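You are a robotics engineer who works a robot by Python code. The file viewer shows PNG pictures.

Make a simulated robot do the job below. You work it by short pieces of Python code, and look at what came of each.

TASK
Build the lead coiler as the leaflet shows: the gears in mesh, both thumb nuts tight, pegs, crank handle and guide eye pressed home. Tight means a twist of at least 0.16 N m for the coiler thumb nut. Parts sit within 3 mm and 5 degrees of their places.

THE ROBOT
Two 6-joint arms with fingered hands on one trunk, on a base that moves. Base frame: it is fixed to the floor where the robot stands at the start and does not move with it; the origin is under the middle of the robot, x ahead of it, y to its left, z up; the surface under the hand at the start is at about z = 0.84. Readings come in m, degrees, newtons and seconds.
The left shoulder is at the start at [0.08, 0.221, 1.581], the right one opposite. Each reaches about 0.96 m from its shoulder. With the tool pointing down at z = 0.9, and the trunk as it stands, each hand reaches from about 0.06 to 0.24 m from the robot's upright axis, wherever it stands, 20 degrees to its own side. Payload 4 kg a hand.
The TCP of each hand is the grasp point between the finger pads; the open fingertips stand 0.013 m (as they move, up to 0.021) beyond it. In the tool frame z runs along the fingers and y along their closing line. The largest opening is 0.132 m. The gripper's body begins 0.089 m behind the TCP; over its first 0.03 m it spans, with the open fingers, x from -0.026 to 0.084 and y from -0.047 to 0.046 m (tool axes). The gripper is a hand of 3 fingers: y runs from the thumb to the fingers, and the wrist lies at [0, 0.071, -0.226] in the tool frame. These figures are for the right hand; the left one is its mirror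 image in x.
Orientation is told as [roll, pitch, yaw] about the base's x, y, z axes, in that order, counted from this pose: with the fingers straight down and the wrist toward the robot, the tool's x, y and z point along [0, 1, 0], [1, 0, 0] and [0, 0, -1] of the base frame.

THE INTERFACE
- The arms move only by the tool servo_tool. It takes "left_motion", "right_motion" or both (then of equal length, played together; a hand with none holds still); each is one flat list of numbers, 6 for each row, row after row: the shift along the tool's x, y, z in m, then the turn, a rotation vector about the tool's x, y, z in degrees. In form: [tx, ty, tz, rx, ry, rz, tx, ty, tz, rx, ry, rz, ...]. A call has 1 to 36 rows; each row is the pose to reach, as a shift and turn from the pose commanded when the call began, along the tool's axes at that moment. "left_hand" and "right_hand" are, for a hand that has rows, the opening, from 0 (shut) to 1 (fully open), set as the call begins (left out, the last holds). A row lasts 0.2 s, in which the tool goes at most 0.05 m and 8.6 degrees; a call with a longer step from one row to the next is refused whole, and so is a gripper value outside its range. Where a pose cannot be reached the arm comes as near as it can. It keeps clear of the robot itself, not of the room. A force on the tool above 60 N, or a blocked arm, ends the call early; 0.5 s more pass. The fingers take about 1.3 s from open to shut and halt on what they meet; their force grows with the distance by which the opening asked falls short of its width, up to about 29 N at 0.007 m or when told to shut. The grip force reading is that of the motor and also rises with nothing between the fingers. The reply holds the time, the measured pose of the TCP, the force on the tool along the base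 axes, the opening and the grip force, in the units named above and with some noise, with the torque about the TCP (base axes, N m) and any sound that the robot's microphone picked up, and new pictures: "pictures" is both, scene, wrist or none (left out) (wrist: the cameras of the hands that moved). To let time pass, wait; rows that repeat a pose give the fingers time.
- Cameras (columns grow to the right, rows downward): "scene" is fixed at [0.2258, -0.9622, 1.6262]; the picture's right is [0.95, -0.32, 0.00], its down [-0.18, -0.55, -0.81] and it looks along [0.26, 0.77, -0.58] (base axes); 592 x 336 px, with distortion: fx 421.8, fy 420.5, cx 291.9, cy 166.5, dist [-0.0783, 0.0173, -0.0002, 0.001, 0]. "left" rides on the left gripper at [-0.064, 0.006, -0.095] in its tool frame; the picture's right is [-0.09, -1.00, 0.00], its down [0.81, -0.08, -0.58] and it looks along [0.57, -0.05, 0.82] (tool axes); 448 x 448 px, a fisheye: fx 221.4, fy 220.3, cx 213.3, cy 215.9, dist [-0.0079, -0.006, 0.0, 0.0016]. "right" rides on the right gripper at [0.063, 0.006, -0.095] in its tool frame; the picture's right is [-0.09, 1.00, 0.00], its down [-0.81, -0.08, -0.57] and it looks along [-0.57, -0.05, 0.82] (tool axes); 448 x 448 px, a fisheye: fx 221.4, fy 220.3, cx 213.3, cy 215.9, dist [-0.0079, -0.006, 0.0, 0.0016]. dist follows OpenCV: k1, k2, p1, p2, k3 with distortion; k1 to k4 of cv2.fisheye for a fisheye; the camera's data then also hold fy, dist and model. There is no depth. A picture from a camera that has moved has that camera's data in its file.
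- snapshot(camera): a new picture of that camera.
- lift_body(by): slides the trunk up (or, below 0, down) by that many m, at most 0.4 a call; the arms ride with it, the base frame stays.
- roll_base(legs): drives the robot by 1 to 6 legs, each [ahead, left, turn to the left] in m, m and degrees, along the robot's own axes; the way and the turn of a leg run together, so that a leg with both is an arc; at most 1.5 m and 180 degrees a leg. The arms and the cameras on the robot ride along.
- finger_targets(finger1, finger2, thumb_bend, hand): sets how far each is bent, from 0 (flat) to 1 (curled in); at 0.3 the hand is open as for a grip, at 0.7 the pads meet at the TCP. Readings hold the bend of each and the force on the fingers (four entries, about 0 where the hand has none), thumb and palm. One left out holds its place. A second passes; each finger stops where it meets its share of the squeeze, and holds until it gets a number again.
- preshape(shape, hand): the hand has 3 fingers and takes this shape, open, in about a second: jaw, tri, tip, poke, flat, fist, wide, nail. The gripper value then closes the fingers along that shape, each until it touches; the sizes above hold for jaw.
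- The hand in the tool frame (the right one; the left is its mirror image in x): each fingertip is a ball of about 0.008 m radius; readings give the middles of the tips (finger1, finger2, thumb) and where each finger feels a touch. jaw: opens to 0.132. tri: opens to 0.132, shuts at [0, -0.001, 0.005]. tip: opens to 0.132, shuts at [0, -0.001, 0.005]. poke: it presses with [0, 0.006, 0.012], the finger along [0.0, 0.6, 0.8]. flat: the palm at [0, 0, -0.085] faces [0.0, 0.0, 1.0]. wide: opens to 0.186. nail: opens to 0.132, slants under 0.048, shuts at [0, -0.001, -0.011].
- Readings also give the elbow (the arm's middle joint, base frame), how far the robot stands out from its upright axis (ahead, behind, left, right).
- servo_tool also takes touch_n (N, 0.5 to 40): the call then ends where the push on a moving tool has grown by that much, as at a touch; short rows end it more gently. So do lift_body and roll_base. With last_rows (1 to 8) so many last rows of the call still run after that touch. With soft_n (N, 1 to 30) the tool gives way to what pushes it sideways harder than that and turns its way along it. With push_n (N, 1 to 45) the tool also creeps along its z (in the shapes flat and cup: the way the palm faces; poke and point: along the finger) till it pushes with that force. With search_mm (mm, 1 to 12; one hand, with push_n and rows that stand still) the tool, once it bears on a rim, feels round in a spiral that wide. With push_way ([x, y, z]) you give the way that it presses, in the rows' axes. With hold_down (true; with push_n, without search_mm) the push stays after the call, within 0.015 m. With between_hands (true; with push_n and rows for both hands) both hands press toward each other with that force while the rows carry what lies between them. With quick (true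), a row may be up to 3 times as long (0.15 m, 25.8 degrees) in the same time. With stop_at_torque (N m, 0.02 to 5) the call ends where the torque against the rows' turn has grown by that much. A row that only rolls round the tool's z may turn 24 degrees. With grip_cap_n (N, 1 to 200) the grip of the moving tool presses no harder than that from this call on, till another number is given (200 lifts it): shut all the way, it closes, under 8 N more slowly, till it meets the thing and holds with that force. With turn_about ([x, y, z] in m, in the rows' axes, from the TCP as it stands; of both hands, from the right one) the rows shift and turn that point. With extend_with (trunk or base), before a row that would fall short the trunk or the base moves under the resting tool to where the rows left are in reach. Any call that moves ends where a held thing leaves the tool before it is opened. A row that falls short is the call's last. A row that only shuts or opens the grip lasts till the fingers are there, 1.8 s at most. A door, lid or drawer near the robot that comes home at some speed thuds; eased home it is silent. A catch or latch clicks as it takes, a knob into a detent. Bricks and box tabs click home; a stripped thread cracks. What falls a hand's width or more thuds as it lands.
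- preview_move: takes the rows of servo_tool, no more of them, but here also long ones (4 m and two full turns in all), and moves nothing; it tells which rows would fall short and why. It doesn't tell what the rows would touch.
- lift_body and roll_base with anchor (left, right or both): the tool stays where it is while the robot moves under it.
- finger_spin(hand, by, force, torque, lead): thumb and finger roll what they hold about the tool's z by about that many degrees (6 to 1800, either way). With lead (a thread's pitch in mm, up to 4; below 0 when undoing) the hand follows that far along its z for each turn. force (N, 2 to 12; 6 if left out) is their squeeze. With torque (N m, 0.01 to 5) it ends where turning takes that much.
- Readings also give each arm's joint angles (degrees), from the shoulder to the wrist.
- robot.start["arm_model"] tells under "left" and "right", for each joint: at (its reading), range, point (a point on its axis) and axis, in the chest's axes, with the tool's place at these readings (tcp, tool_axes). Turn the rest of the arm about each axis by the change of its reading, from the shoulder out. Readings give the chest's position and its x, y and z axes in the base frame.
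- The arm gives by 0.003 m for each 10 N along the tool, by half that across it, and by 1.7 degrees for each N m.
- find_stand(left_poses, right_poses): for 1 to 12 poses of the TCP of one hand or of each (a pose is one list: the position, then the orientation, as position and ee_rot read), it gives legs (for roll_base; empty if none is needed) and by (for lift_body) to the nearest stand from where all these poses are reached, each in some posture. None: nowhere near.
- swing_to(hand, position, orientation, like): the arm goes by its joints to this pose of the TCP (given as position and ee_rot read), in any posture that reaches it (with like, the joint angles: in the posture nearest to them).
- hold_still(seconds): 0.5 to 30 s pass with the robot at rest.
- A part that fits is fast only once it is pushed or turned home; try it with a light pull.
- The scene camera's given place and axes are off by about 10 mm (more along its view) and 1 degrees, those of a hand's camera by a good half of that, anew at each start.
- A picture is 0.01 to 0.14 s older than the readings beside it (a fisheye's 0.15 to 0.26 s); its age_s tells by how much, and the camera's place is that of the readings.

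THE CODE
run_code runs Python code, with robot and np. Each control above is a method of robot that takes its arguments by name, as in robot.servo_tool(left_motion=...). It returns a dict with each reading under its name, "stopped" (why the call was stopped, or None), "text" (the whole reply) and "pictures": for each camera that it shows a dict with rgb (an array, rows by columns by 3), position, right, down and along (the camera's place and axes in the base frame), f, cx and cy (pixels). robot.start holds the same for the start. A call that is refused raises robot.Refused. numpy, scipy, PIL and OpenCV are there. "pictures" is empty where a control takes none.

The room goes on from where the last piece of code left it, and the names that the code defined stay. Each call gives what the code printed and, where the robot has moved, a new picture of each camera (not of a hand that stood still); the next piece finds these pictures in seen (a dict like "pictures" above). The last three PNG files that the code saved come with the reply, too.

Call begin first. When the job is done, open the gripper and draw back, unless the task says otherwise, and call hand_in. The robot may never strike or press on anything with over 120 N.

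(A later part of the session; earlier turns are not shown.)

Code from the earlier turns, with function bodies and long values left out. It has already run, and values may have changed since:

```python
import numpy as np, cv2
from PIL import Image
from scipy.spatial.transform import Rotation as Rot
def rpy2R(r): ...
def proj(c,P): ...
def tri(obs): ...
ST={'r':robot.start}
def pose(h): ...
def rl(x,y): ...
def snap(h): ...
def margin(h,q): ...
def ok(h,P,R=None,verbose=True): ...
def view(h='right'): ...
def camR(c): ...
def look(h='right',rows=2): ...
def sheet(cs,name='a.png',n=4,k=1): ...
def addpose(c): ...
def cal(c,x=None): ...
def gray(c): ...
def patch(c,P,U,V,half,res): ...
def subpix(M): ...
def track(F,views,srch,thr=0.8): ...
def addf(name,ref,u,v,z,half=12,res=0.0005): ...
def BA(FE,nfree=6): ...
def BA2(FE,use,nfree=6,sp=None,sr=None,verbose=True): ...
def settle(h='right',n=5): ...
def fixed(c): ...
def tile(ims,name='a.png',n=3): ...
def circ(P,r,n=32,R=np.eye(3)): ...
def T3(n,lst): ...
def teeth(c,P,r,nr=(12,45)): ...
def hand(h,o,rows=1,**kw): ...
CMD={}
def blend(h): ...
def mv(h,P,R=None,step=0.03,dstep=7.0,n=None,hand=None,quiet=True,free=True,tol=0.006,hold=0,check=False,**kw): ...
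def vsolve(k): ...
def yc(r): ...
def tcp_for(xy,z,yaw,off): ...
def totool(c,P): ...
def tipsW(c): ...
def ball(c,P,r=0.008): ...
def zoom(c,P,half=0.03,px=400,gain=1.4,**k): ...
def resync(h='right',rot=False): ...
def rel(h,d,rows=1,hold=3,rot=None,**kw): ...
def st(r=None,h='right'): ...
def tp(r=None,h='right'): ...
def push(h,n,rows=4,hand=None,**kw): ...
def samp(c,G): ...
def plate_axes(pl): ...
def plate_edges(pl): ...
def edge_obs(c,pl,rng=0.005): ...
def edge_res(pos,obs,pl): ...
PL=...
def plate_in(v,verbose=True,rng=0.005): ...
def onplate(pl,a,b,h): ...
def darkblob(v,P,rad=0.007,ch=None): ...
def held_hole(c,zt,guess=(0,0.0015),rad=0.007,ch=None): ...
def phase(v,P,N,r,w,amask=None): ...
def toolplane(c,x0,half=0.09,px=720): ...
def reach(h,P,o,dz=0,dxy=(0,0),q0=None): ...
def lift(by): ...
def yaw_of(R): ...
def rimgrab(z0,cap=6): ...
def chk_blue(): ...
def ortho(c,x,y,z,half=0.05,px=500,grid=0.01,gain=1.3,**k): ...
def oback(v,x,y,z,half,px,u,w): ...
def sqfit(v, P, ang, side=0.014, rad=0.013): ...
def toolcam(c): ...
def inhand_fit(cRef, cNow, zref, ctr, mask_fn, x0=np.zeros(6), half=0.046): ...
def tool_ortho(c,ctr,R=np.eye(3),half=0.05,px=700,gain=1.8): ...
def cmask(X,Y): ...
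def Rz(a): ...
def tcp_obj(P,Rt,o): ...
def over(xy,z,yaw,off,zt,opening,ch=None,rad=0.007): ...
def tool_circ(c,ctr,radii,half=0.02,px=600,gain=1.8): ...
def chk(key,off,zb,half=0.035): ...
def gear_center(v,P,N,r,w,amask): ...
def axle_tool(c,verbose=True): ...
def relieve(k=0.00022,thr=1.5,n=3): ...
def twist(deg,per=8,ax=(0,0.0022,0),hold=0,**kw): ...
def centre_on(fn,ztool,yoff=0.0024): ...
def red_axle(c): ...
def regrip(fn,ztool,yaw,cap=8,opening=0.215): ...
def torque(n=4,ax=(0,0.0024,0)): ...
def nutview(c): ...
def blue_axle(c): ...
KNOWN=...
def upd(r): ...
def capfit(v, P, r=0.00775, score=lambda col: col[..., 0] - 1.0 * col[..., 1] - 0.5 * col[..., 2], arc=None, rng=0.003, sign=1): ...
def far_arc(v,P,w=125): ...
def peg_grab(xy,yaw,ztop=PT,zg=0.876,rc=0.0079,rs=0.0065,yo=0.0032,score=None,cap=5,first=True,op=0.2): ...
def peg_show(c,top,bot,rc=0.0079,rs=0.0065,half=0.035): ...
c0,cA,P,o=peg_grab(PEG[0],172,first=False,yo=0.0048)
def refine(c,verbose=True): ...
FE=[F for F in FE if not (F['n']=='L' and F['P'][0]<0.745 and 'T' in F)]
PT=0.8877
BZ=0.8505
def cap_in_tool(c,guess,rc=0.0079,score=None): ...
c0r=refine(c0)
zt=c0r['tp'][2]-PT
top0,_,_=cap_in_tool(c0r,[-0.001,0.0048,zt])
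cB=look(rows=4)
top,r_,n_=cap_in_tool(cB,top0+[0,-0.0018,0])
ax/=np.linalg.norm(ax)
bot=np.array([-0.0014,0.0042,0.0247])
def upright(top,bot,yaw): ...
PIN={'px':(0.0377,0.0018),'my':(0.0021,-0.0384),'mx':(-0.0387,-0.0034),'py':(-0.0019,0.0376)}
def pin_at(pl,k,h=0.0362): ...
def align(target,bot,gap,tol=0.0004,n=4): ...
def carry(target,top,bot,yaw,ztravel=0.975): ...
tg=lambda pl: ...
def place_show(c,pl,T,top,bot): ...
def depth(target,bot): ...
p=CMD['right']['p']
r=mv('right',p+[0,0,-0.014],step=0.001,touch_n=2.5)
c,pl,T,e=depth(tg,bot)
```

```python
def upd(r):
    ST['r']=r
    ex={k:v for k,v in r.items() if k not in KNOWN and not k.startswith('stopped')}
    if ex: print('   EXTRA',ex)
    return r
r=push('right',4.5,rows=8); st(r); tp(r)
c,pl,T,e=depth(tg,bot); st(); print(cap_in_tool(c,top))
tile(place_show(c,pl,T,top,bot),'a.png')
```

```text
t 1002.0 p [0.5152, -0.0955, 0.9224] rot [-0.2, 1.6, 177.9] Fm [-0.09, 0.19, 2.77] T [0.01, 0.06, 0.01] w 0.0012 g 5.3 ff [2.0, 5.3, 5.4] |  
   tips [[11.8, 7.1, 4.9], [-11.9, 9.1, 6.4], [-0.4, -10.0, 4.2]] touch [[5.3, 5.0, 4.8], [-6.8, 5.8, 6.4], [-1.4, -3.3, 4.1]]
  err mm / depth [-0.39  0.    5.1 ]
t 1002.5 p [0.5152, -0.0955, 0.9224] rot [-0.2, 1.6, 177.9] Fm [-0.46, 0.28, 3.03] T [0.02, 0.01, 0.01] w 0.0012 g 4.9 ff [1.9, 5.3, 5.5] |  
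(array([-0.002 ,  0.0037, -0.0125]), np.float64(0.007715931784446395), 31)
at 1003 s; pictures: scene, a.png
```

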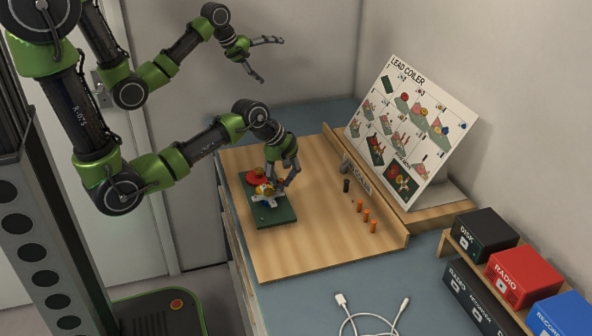

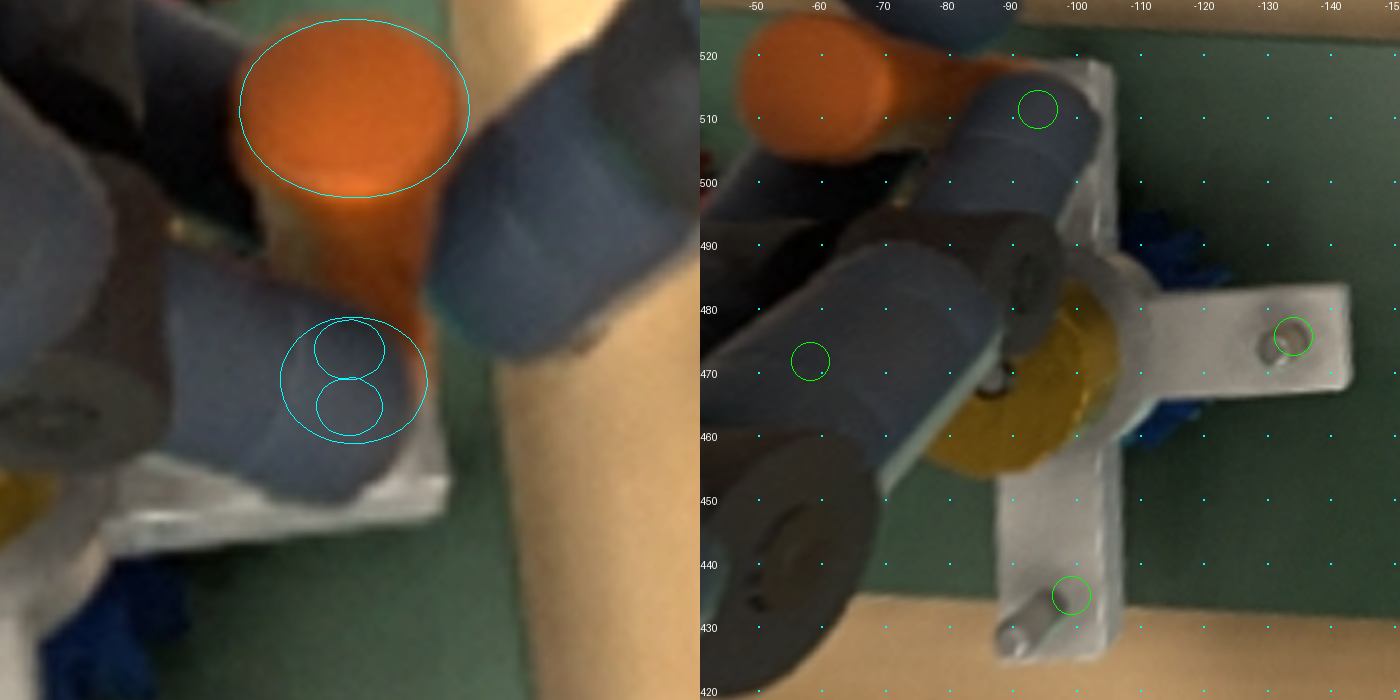

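```python
for F_ in (6,8):
    r=push('right',F_,rows=8); st(r); tp(r)
    c,pl,T,e=depth(tg,bot); st(); print(cap_in_tool(c,top))
tile(place_show(c,pl,T,top,bot),'a.png')
```

```text
t 1004.3 p [0.5174, -0.0949, 0.9199] rot [-0.2, 1.7, 177.9] Fm [0.05, -0.21, 5.01] T [0.0, 0.03, 0.01] w 0.0014 g 5.3 ff [2.1, 5.6, 6.0] |  
   tips [[11.8, 7.1, 4.9], [-11.6, 9.7, 4.9], [-0.4, -10.0, 4.2]] touch [[5.9, 5.0, 4.9], [-7.2, 5.4, 4.6], [-1.3, -3.0, 3.3]]
  err mm / depth [-0.68 -0.05  6.48]
t 1004.8 p [0.5174, -0.0949, 0.9199] rot [-0.2, 1.7, 177.9] Fm [0.0, 0.08, 5.69] T [0.03, -0.02, 0.03] w 0.0014 g 4.1 ff [2.2, 5.5, 6.0] |  
(array([-0.0026,  0.0035, -0.0125]), np.float64(0.007890063778078028), 31)
t 1006.6 p [0.5174, -0.0954, 0.9186] rot [-0.2, 1.7, 177.9] Fm [-0.06, 0.04, 6.73] T [-0.02, 0.03, 0.01] w 0.0015 g 5.1 ff [2.6, 6.0, 6.3] |  
   tips [[11.8, 7.1, 4.9], [-11.6, 9.7, 4.9], [-0.4, -10.0, 4.2]] touch [[6.1, 5.3, 5.6], [-6.9, 5.7, 4.8], [-1.0, -3.8, 4.0]]
  err mm / depth [-1.37 -0.42  8.48]
t 1007.1 p [0.5177, -0.0954, 0.9186] rot [-0.2, 1.7, 177.9] Fm [0.25, -0.04, 6.64] T [0.01, 0.04, 0.0] w 0.0015 g 4.9 ff [2.6, 5.8, 6.2] |  
(array([-0.0035,  0.0027, -0.0125]), np.float64(0.007819219704532759), 31)
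at 1007 s; pictures: scene, right, a.png
```

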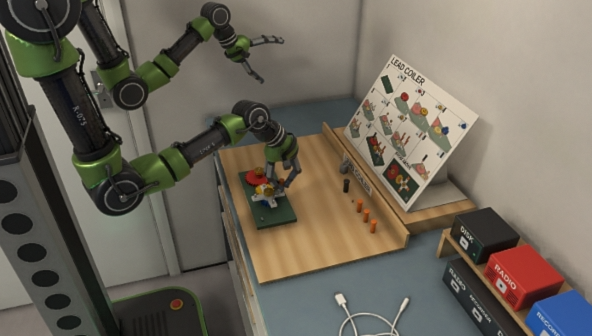

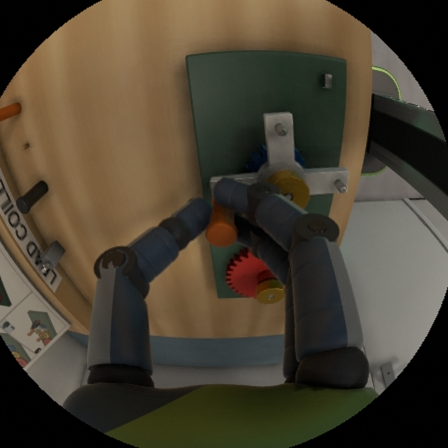

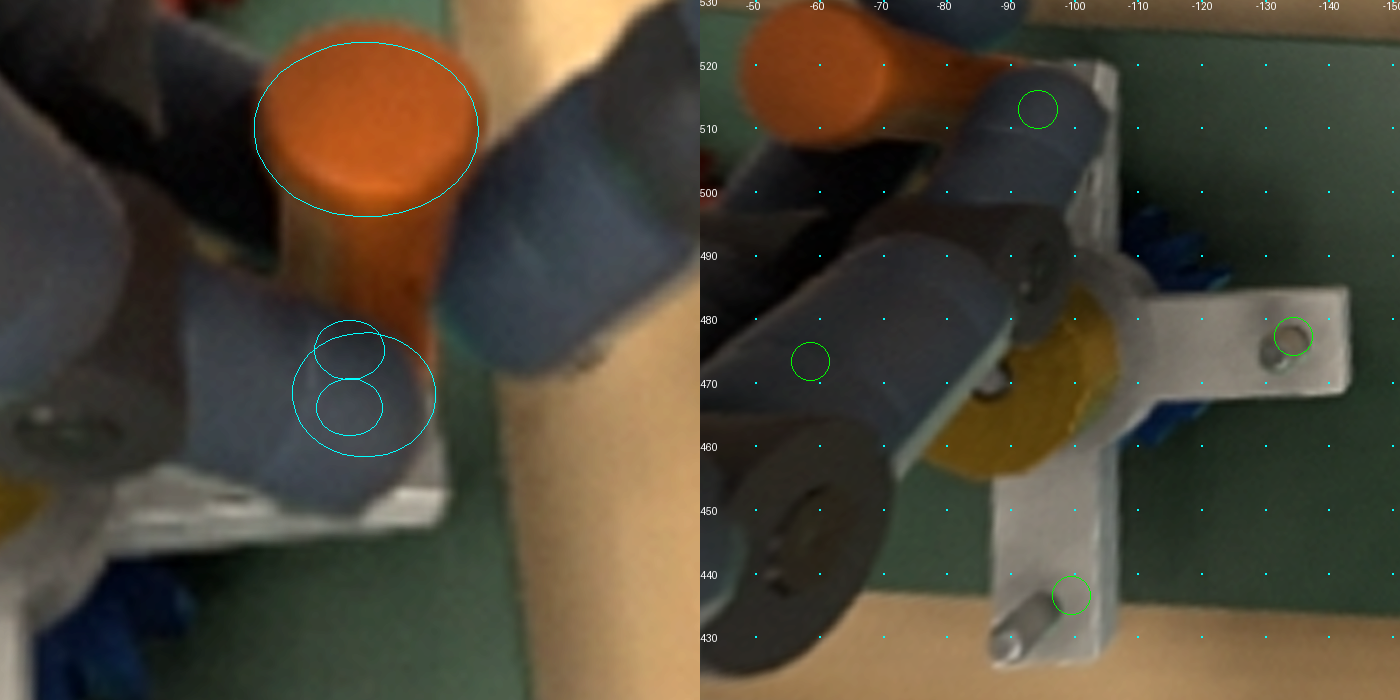

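```python
r=rel('right',[0,0,0.0015],hold=1)
hand('right',0.1,rows=3); hand('right',0.2,rows=2)
p=CMD['right']['p']; mv('right',[p[0],p[1],0.975],[0,0,178],step=0.008)
def peg_top(c,xy,z,rc=0.0079,score=None):
    kw={} if score is None else dict(score=score)
    v=cal(c); pl=plate_in(v,False); d=onplate(pl,0,0,0)-onplate(PL,0,0,0); G=np.array([*xy,z])+d
    P,r_,n_=capfit(v,G,rc,arc=far_arc(v,G,120),**kw); c2=dict(c); c2['tp']=c['tp']-d; v2=cal(c2)
    return (v2,*proj(v,P)),P-d,r_,n_
xy=pin_at(PL,'px')[:2]
mv('right',tcp_for(xy,0.975,178,(0.06,0)),[0,0,178],hand=0.6); a=peg_top(look(),xy,0.933); print(a[1:])
mv('right',tcp_for(xy,0.965,178,(-0.01,0)),[0,0,178]); c=look(); b=peg_top(c,a[1][:2],0.933); print(b[1:])
Ptop,e=tri([a[0],b[0]]); print('top',Ptop,'height over cross',(Ptop[2]-PL['zt']-0.0262)*1000,e)
tile([zoom(cal(c),[*xy,0.91],0.035,700,gain=1.8)],'a.png')
r=upd(robot.preshape(shape='poke',hand='right')); tp(r)
```

```text
(array([ 0.5107, -0.0933,  0.933 ]), np.float64(0.007975552956529484), 32)
(array([ 0.5108, -0.0923,  0.933 ]), np.float64(0.0077794529079161815), 32)
top [ 0.5107 -0.0935  0.9349] height over cross 43.3899054683039 [array([-0.1,  0. ]), array([ 0.1, -0. ])]
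   tips [[13.0, 13.2, -20.9], [-12.5, 12.8, -21.0], [0.8, 25.5, -12.1]] touch []
at 1017 s; pictures: scene, right, a.png
```

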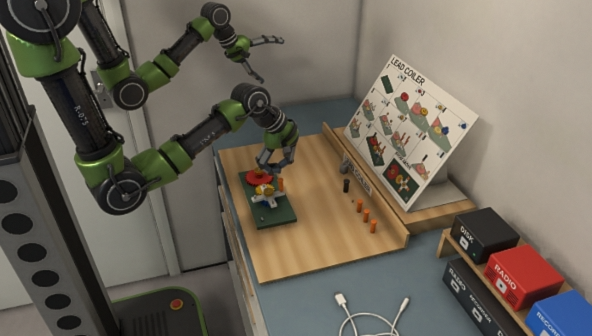

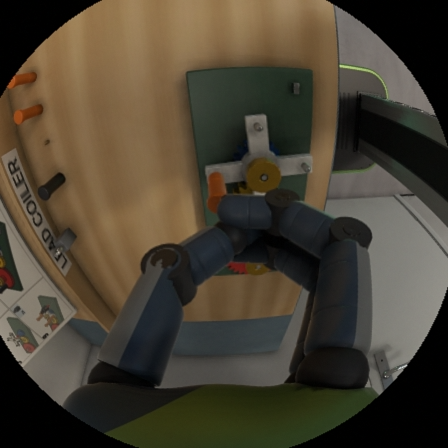

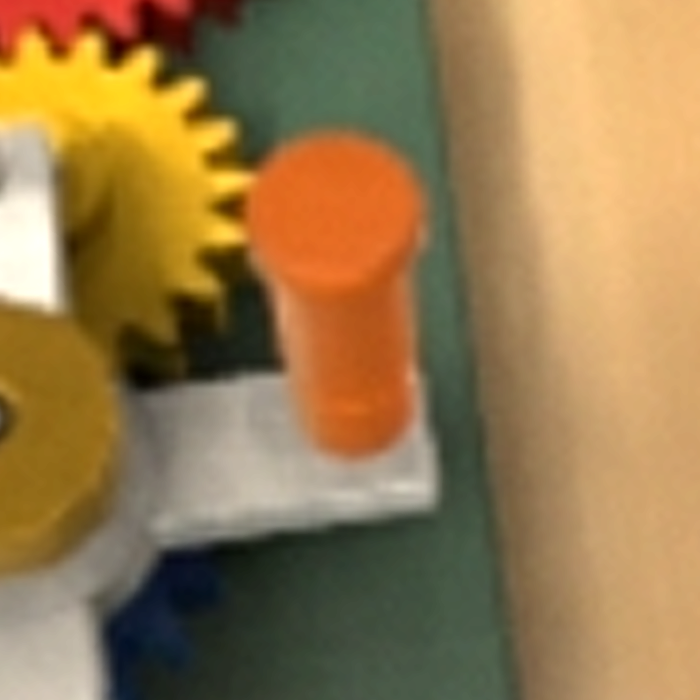

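```python
r=upd(robot.hold_still(seconds=1.5)); st(r); tp(r); print(r['right_shape'],r['right_bend'])
c=look()
tile([toolplane(c,0.0)],'a.png')
s_=robot.snapshot(camera='scene')['pictures']['scene']
Image.fromarray(s_['rgb']).crop((230,100,330,220)).resize((800,960),Image.BICUBIC).save('b.png')
```

```text
t 1018.8 p [0.5121, -0.1033, 0.9631] rot [0.0, 0.4, 177.9] Fm [0.25, 0.09, -0.02] T [0.01, 0.04, 0.0] w 0.0001 g 0.0 ff [0.1, 0.0, 0.0] |  
   tips [[12.2, 13.7, -22.7], [-11.7, 14.3, -21.3], [0.1, 27.3, -14.1]] touch []
poke [0.75, 0.75, 0.75]
at 1019 s; pictures: scene, a.png, b.png
```

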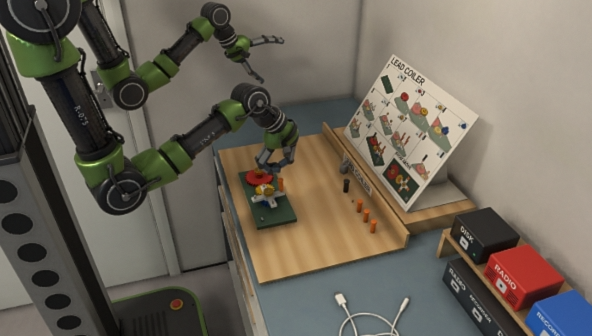

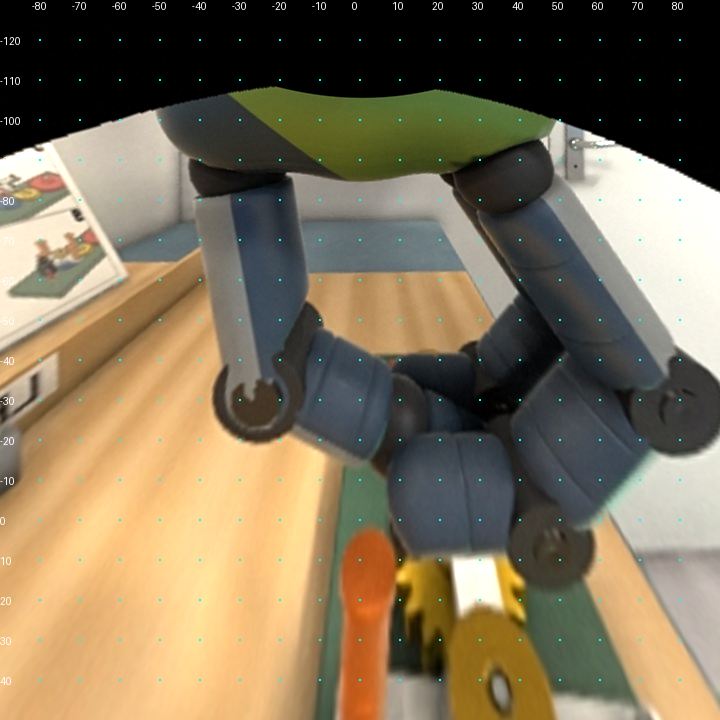

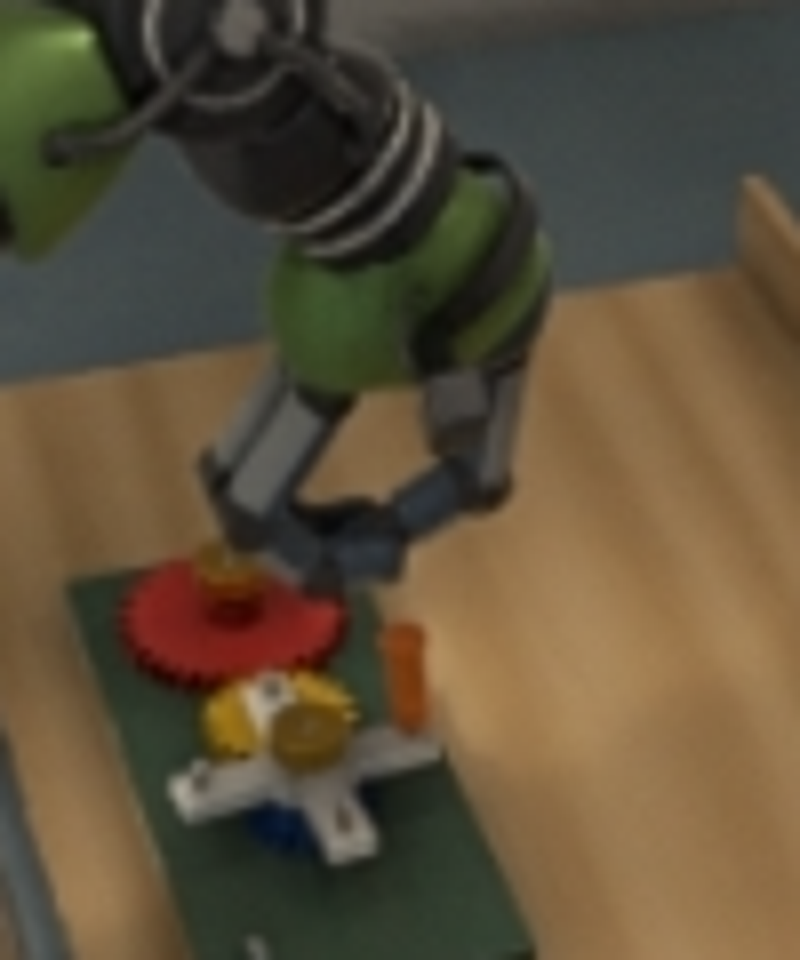

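```python
p=CMD['right']['p']; mv('right',[p[0],p[1],0.98])
ims=[]
r=hand('right',1.0,rows=8); st(r); tp(r); print(r['right_shape'],r['right_bend']); ims.append(toolplane(look(),0.0))
upd(robot.preshape(shape='jaw',hand='right')); hand('right',0.3,rows=4)
r=upd(robot.preshape(shape='fist',hand='right')); r=upd(robot.hold_still(seconds=1)); st(r); tp(r); print(r['right_bend']); ims.append(toolplane(look(),0.0))
upd(robot.preshape(shape='jaw',hand='right')); r=hand('right',0.0,rows=10,grip_cap_n=200); st(r); tp(r); ims.append(toolplane(look(),0.0))
upd(robot.preshape(shape='nail',hand='right')); r=hand('right',0.0,rows=10); st(r); tp(r); ims.append(toolplane(look(),0.0))
tile(ims,'a.png',2)
```

```text
t 1021.7 p [0.5116, -0.1042, 0.9783] rot [0.0, 0.4, 177.9] Fm [-0.15, 0.15, -0.08] T [-0.01, 0.03, 0.03] w 0.0001 g 0.1 ff [0.0, 0.1, 0.1] |  
   tips [[12.2, 13.7, -22.7], [-11.7, 14.3, -21.3], [0.1, 27.3, -14.1]] touch []
poke [0.75, 0.75, 0.76]
t 1028.3 p [0.5116, -0.1042, 0.9783] rot [0.0, 0.4, 177.9] Fm [-0.17, -0.06, 0.09] T [-0.02, 0.0, 0.02] w 0.0002 g 0.1 ff [0.0, 0.1, 0.1] |  
   tips [[11.4, -33.5, -75.9], [-12.0, -34.2, -76.5], [-0.4, -0.8, 5.8]] touch []
[1.0, 1.0, 0.7]
t 1037.0 p [0.5116, -0.1042, 0.9783] rot [0.0, 0.4, 177.9] Fm [-0.04, -0.07, 0.05] T [0.0, 0.02, 0.01] w 0.0 g 28.5 ff [0.1, 0.0, 0.0] |  
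   tips [[11.4, -29.7, -17.2], [-11.5, -29.6, -18.1], [-0.9, 2.2, 2.5]] touch []
t 1046.4 p [0.5116, -0.1042, 0.9783] rot [0.0, 0.4, 177.9] Fm [0.07, 0.02, 0.12] T [-0.01, -0.02, 0.0] w 0.0001 g 29.3 ff [0.0, 0.0, 0.1] |  
   tips [[13.1, 1.7, -12.1], [-11.9, 3.1, -12.7], [0.4, -0.9, -15.0]] touch []
at 1048 s; pictures: scene, right, a.png
```

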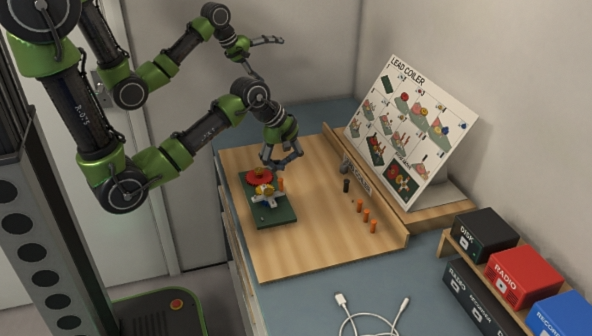

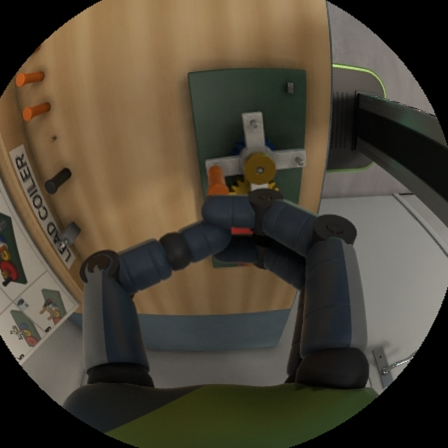

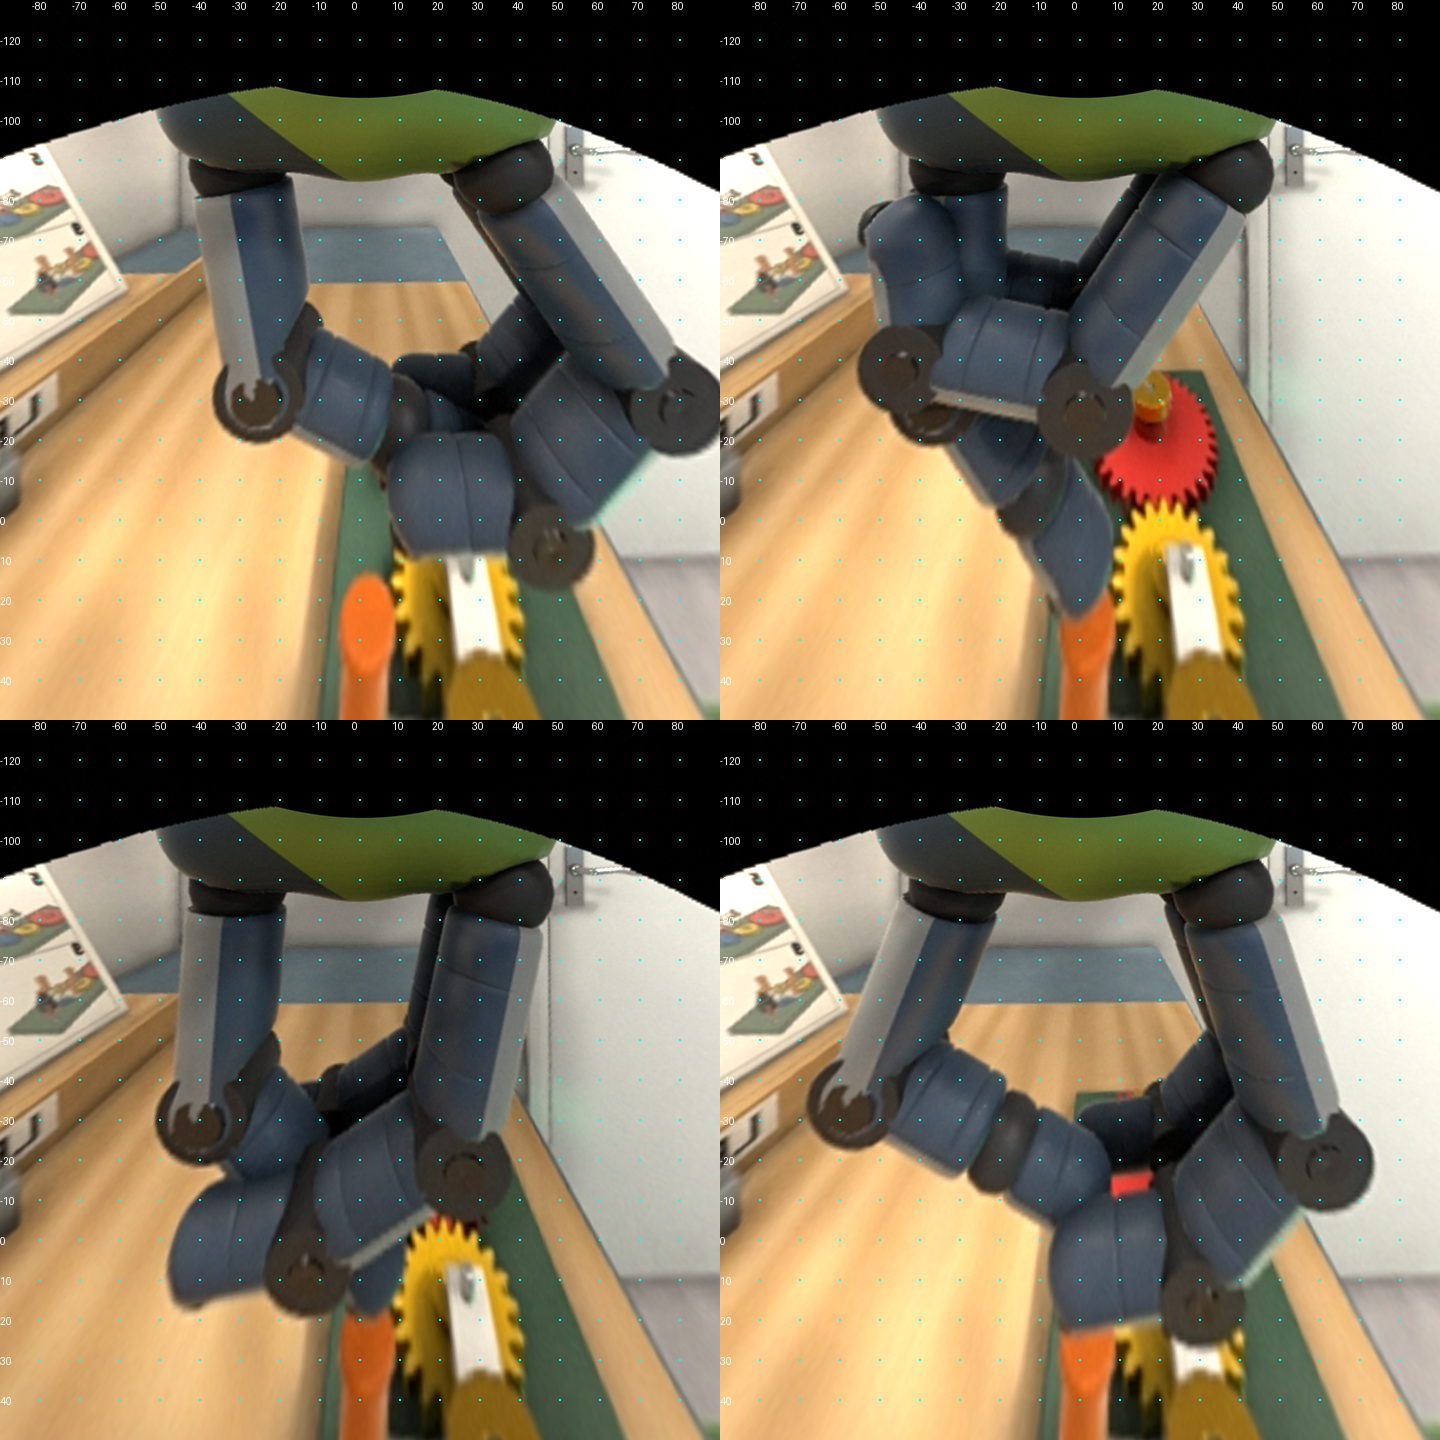

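```python
import inspect
r=upd(robot.preshape(shape='fist',hand='right')); st(r); tp(r)
resync('right')
mv('right',[0.5112,-0.0935,0.968],[0,0,178],step=0.008,check=True)
c=look(); st(); tp(); v=cal(c); pl=plate_in(v)
ob,P,r_,n_=peg_top(c,(0.5107,-0.0935),0.9349); print(P,r_,n_)
W=lambda o:c['tp']+c['tR']@np.asarray(o)
th=np.array(c['r']['right_fingertips'][2])
Image.fromarray(c['rgb']).resize((900,900),Image.BICUBIC).save('a.png')
tile([zoom(v,W([0,0,0.02]),0.04,800,gain=1.8,marks=[circ(P,0.0079),circ(W(th),0.008),circ(W(th+[0,0,0.010]),0.001)])],'b.png',1)
```

```text
t 1051.3 p [0.5117, -0.1042, 0.9784] rot [0.0, 0.4, 177.9] Fm [-0.6, -0.2, -0.5] T [-0.01, -0.01, -0.02] w 0.0001 g 0.1 ff [0.0, 0.0, 0.0] |  
   tips [[11.3, -36.1, -75.3], [-11.9, -35.2, -75.3], [0.5, 1.2, 7.6]] touch []
t 1052.7 p [0.5101, -0.0928, 0.9688] rot [0.0, 0.4, 177.9] Fm [-0.18, -0.03, 0.02] T [0.0, 0.02, -0.01] w 0.0001 g 0.0 ff [0.1, 0.0, 0.0] |  
   tips [[11.9, -35.2, -77.4], [-11.6, -34.5, -77.7], [-0.1, 4.3, 5.0]] touch []
  plate d [-0.97  0.19 -0.12  0.25] n [4, 24, 54, 28] med 0.07
[ 0.5106 -0.0941  0.9349] 0.007713029778121923 32
at 1053 s; pictures: scene, right, a.png, b.png
```

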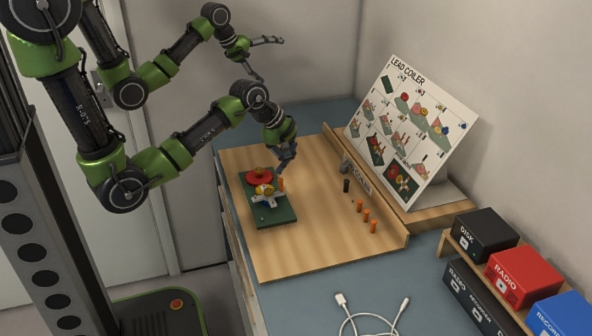

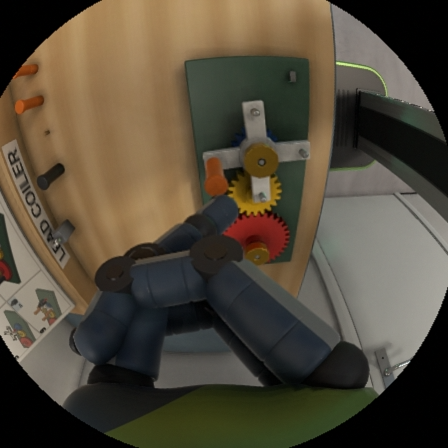

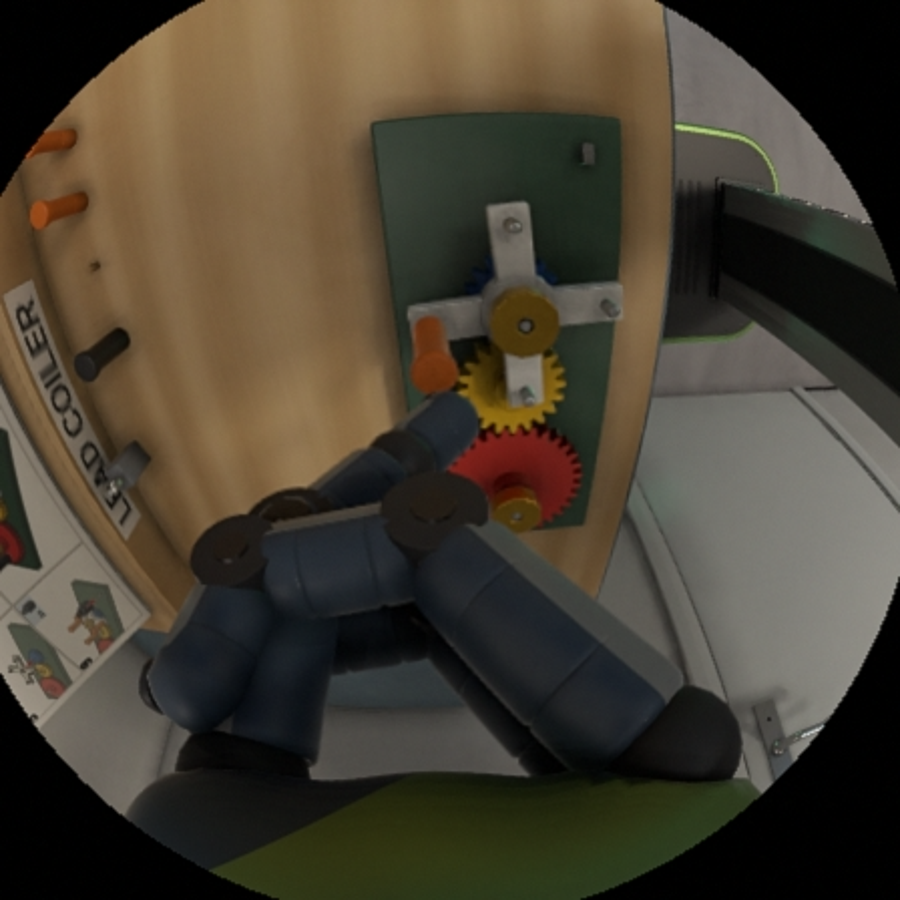

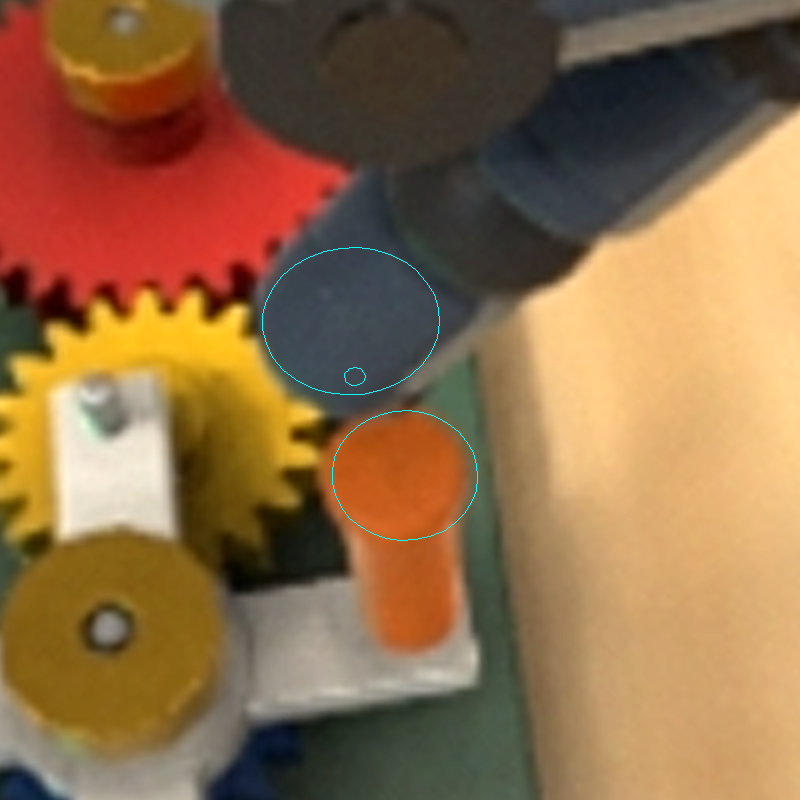

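```python
def thumb_align(xy,z,rc=0.0079,score=None,dy=-0.002,gap=0.004,n=3,arcw=100):
    kw={} if score is None else dict(score=score)
    for i in range(n):
        c=look(); v=cal(c); pl=plate_in(v,False); d=onplate(pl,0,0,0)-onplate(PL,0,0,0); G=np.array([*xy,z])+d
        P,r_,n_=capfit(v,G,rc,arc=far_arc(v,G,arcw),**kw)
        th=np.array(c['r']['right_fingertips'][2]); tip=c['tp']+c['tR']@(th+[0,dy,0.010])
        e=P+[0,0,0.001]-tip; print('  cap',np.round(P-d,4),round(r_*1000,2),n_,'thumb',np.round(th*1000,1),'err',np.round(e*1000,1))
        if n_<12 or np.hypot(*e[:2])>0.008: raise RuntimeError('cap not where expected')
        if np.hypot(*e[:2])<0.0008 and abs(e[2]+gap)<0.003: break
        rel('right',[e[0]*0.85,e[1]*0.85,e[2]+gap],rows=2,hold=1)
    return c,P
c,P=thumb_align((0.5106,-0.0941),0.9349,gap=0.006)
r=mv('right',CMD['right']['p']+[0,0,-0.012],step=0.001,touch_n=2.0); st(r); tp(r)
c=look(); st(); tp(); v=cal(c)
W=lambda o:c['tp']+c['tR']@np.asarray(o)
tile([zoom(v,W([0,0,0.02]),0.04,800,gain=1.8,marks=[circ(P,0.0079)])],'b.png',1)
```

```text
cap [ 0.5107 -0.0937  0.9349] 7.57 27 thumb [-0.1  4.3  5. ] err [  1.9  -0.8 -17.7]
  cap [ 0.5104 -0.0926  0.9349] 7.9 5 thumb [-0.1  4.3  5. ] err [ 0.2  0.9 -5.9]
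Traceback (most recent call last):
  File "code108", line 12, in <module>
    c,P=thumb_align((0.5106,-0.0941),0.9349,gap=0.006)
        ~~~~~~~~~~~^^^^^^^^^^^^^^^^^^^^^^^^^^^^^^^^^^^
  File "code108", line 8, in thumb_align
    if n_<12 or np.hypot(*e[:2])>0.008: raise RuntimeError('cap not where expected')
                                        ^^^^^^^^^^^^^^^^^^^^^^^^^^^^^^^^^^^^^^^^^^^^
RuntimeError: cap not where expected
at 1055 s; pictures: scene, right
```

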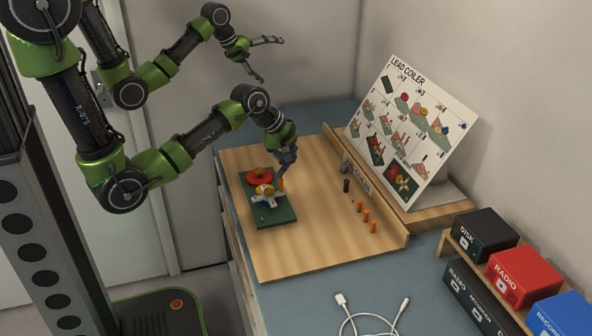

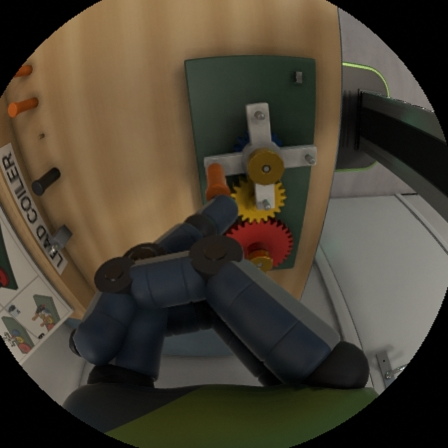

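```python
r=mv('right',CMD['right']['p']+[0,0,-0.012],step=0.001,touch_n=2.0); st(r); tp(r)
c=look(); st(); tp(); v=cal(c)
W=lambda o:c['tp']+c['tR']@np.asarray(o)
tile([zoom(v,W([0,0,0.02]),0.04,800,gain=1.8)],'b.png',1)
```

```text
t 1057.1 p [0.5137, -0.0938, 0.9528] rot [0.0, 0.4, 177.9] Fm [0.0, 0.4, 2.6] T [0.0, 0.02, 0.0] w 0.0001 g 0.0 ff [0.1, 0.0, 2.9] | stopped in row 10 (right hand): the force on the tool changed by as much as was asked; the commanded pose now  
   tips [[12.5, -34.7, -78.0], [-11.8, -34.6, -78.3], [-0.1, 0.6, 6.9]] touch [None, None, [3.2, -2.3, 16.4]]
t 1057.9 p [0.5135, -0.0934, 0.9528] rot [0.0, 0.4, 177.9] Fm [-0.19, -0.32, 3.05] T [-0.08, -0.04, -0.01] w 0.0001 g 0.0 ff [0.1, 0.1, 3.9] |  
   tips [[12.2, -35.0, -78.9], [-11.7, -35.2, -80.0], [-0.4, -3.4, 6.6]] touch [None, None, [3.9, -4.2, 17.4]]
at 1058 s; pictures: scene, right, b.png
```

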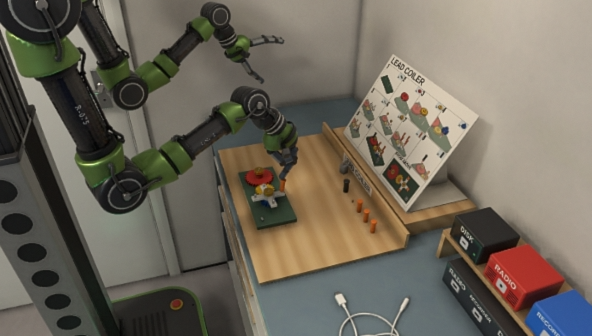

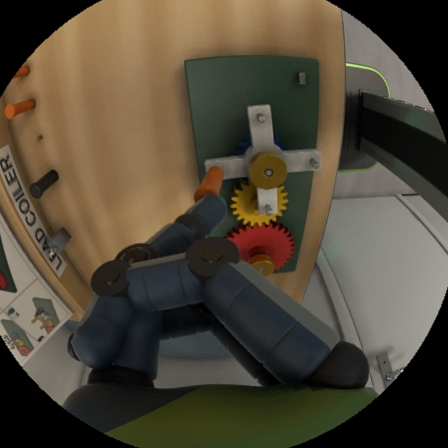

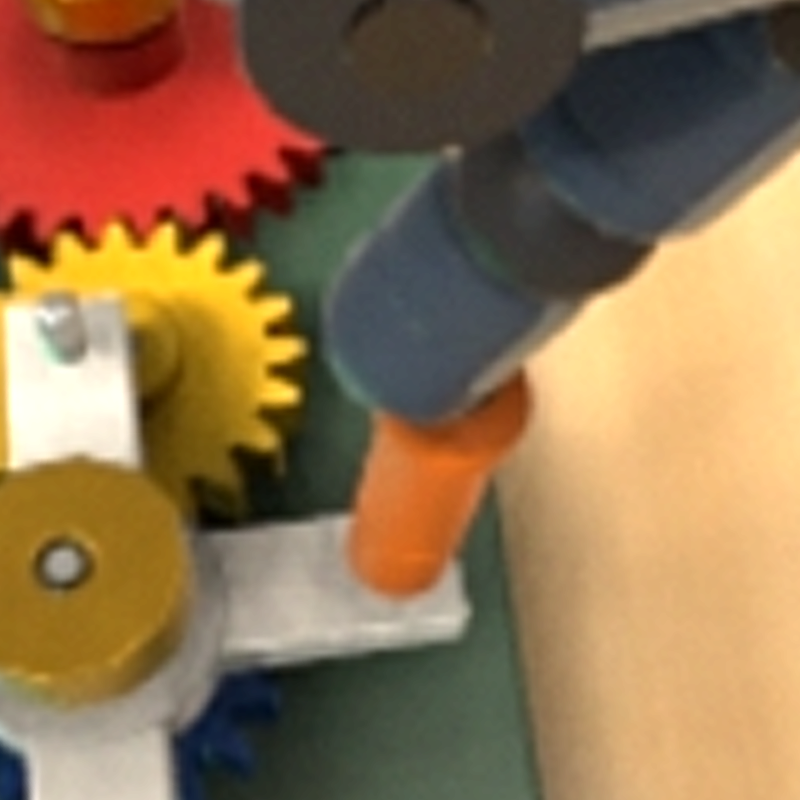

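```python
ims=[]
def thb(r=None):
    r=r or ST['r']; p,R=pose('right'); return p+R@np.array(r['right_fingertips'][2])
resync('right')
for i in range(3):
    r=rel('right',[-0.0025,0,0.0001],rows=1,hold=1); 
    c=look(rows=1); st(); tp(); print('  thumb',thb())
    v=cal(c); ims.append(zoom(v,[0.512,-0.095,0.925],0.035,600,gain=1.8,marks=[circ([0.5114,-0.095,0.9349],0.0079)]))
    f=ST['r']['right_finger forces'][4]
    if f<0.5 or f>8 or thb()[0]<0.5102: break
tile(ims,'b.png',3)
```

```text
t 1059.7 p [0.5099, -0.0933, 0.951] rot [0.0, 0.5, 178.1] Fm [0.25, -0.58, 4.23] T [-0.03, 0.01, -0.02] w 0.0001 g 0.1 ff [0.0, 0.0, 3.0] |  
   tips [[12.2, -35.0, -78.9], [-11.7, -35.2, -80.0], [-0.2, -3.2, 7.1]] touch [None, None, [4.2, -3.6, 16.9]]
  thumb [ 0.5132 -0.0932  0.9439]
t 1060.8 p [0.509, -0.0913, 0.9517] rot [0.0, 0.5, 178.1] Fm [0.56, -0.29, 4.16] T [-0.05, -0.01, -0.01] w 0.0001 g 0.1 ff [0.0, 0.0, 4.4] |  
   tips [[12.2, -35.0, -78.9], [-11.7, -35.2, -80.0], [-0.2, -3.2, 7.1]] touch [None, None, [4.7, -3.8, 17.5]]
  thumb [ 0.5123 -0.0912  0.9446]
t 1061.7 p [0.5062, -0.0929, 0.9531] rot [0.0, 0.5, 178.1] Fm [-0.21, -0.51, 4.58] T [-0.03, -0.03, 0.05] w 0.0001 g 0.2 ff [0.0, 0.0, 4.8] |  
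   tips [[12.2, -35.0, -78.9], [-11.7, -35.2, -80.0], [-0.2, -3.2, 7.1]] touch [None, None, [3.8, -4.8, 18.9]]
  thumb [ 0.5095 -0.0928  0.946 ]
at 1062 s; pictures: scene, right, b.png
```

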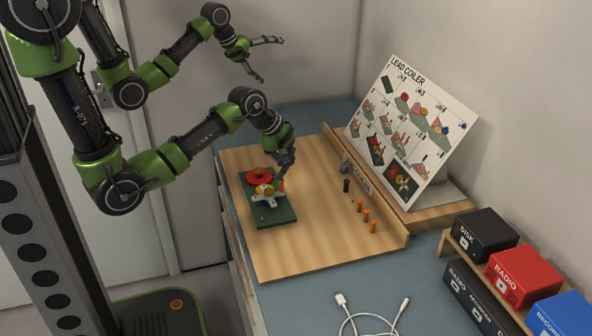

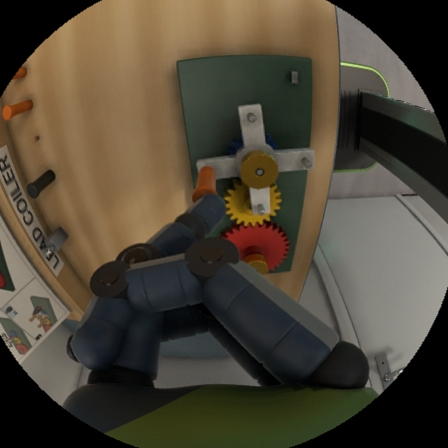

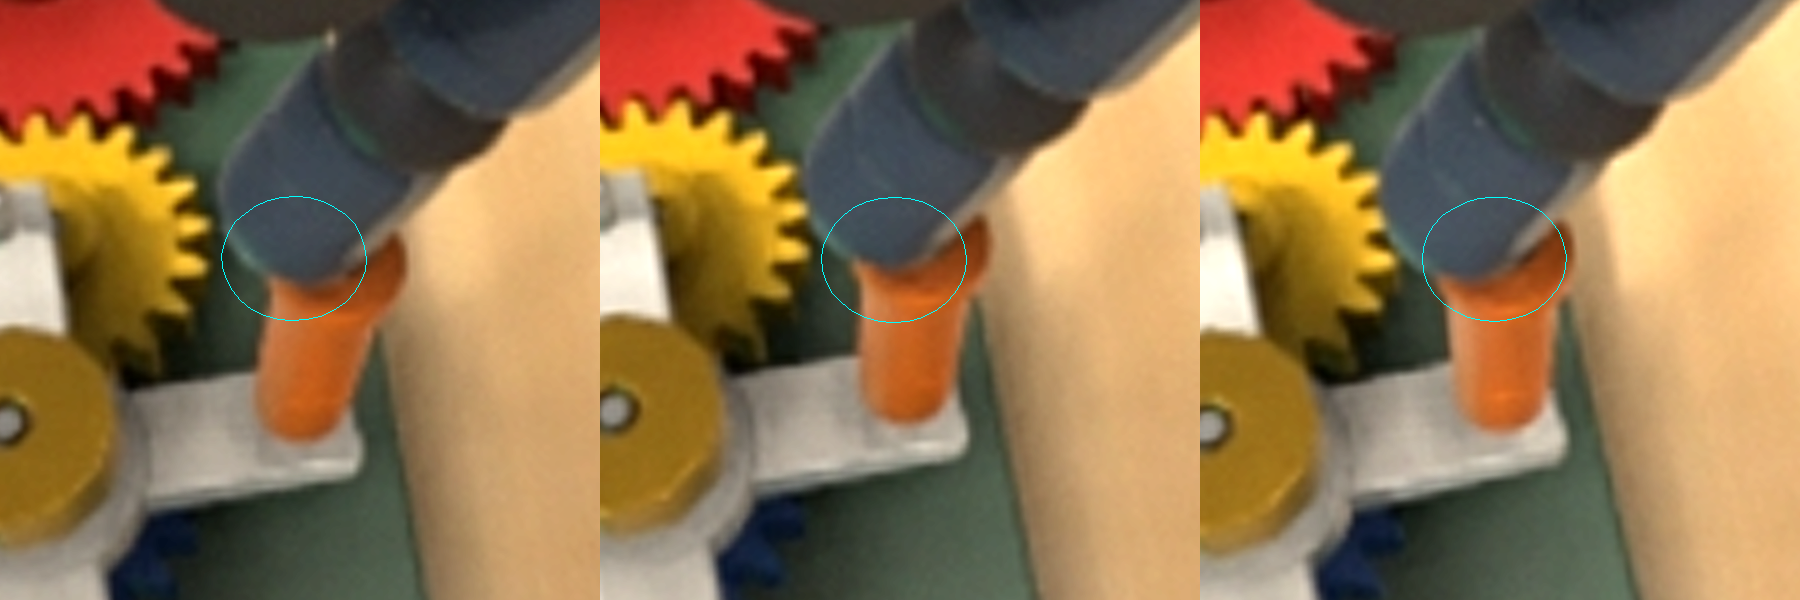

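```python
c=look(); st(); tp(); v=cal(c); pl=plate_in(v)
B=onplate(pl,-0.0383,0,0.0262)
print(B,[ (k,np.round(pin_at(pl,k),4)) for k in PIN])
p1=pin_at(pl,'px')
tile([ortho(v,*onplate(pl,-0.0383,0,0.0262),0.055,900,circles=[(*pin_at(pl,k)[:2],0.003) for k in PIN]),
 zoom(v,[0.512,-0.095,0.92],0.028,900,gain=2.2,marks=[circ([p1[0],p1[1],pl['zt']+0.0349+0.0347],0.0079),circ([p1[0],p1[1],pl['zt']+0.0324],0.0065)])],'b.png',2)
```

```text
t 1062.3 p [0.5062, -0.0929, 0.9531] rot [0.0, 0.5, 178.1] Fm [0.13, -0.56, 4.53] T [-0.01, -0.04, 0.01] w 0.0001 g 0.0 ff [0.1, 0.0, 4.2] |  
   tips [[12.2, -35.0, -78.9], [-11.7, -35.2, -80.0], [-0.2, -3.2, 7.1]] touch [None, None, [4.1, -4.1, 17.9]]
  plate d [-0.25  0.69 -0.14  1.22] n [3, 24, 53, 20] med 0.06
[ 0.4745 -0.0952  0.8927] [('px', array([ 0.5122, -0.0934,  0.9027])), ('my', array([ 0.4766, -0.1336,  0.9027])), ('mx', array([ 0.4358, -0.0986,  0.9027])), ('py', array([ 0.4726, -0.0576,  0.9027]))]
at 1062 s; pictures: scene, b.png
```

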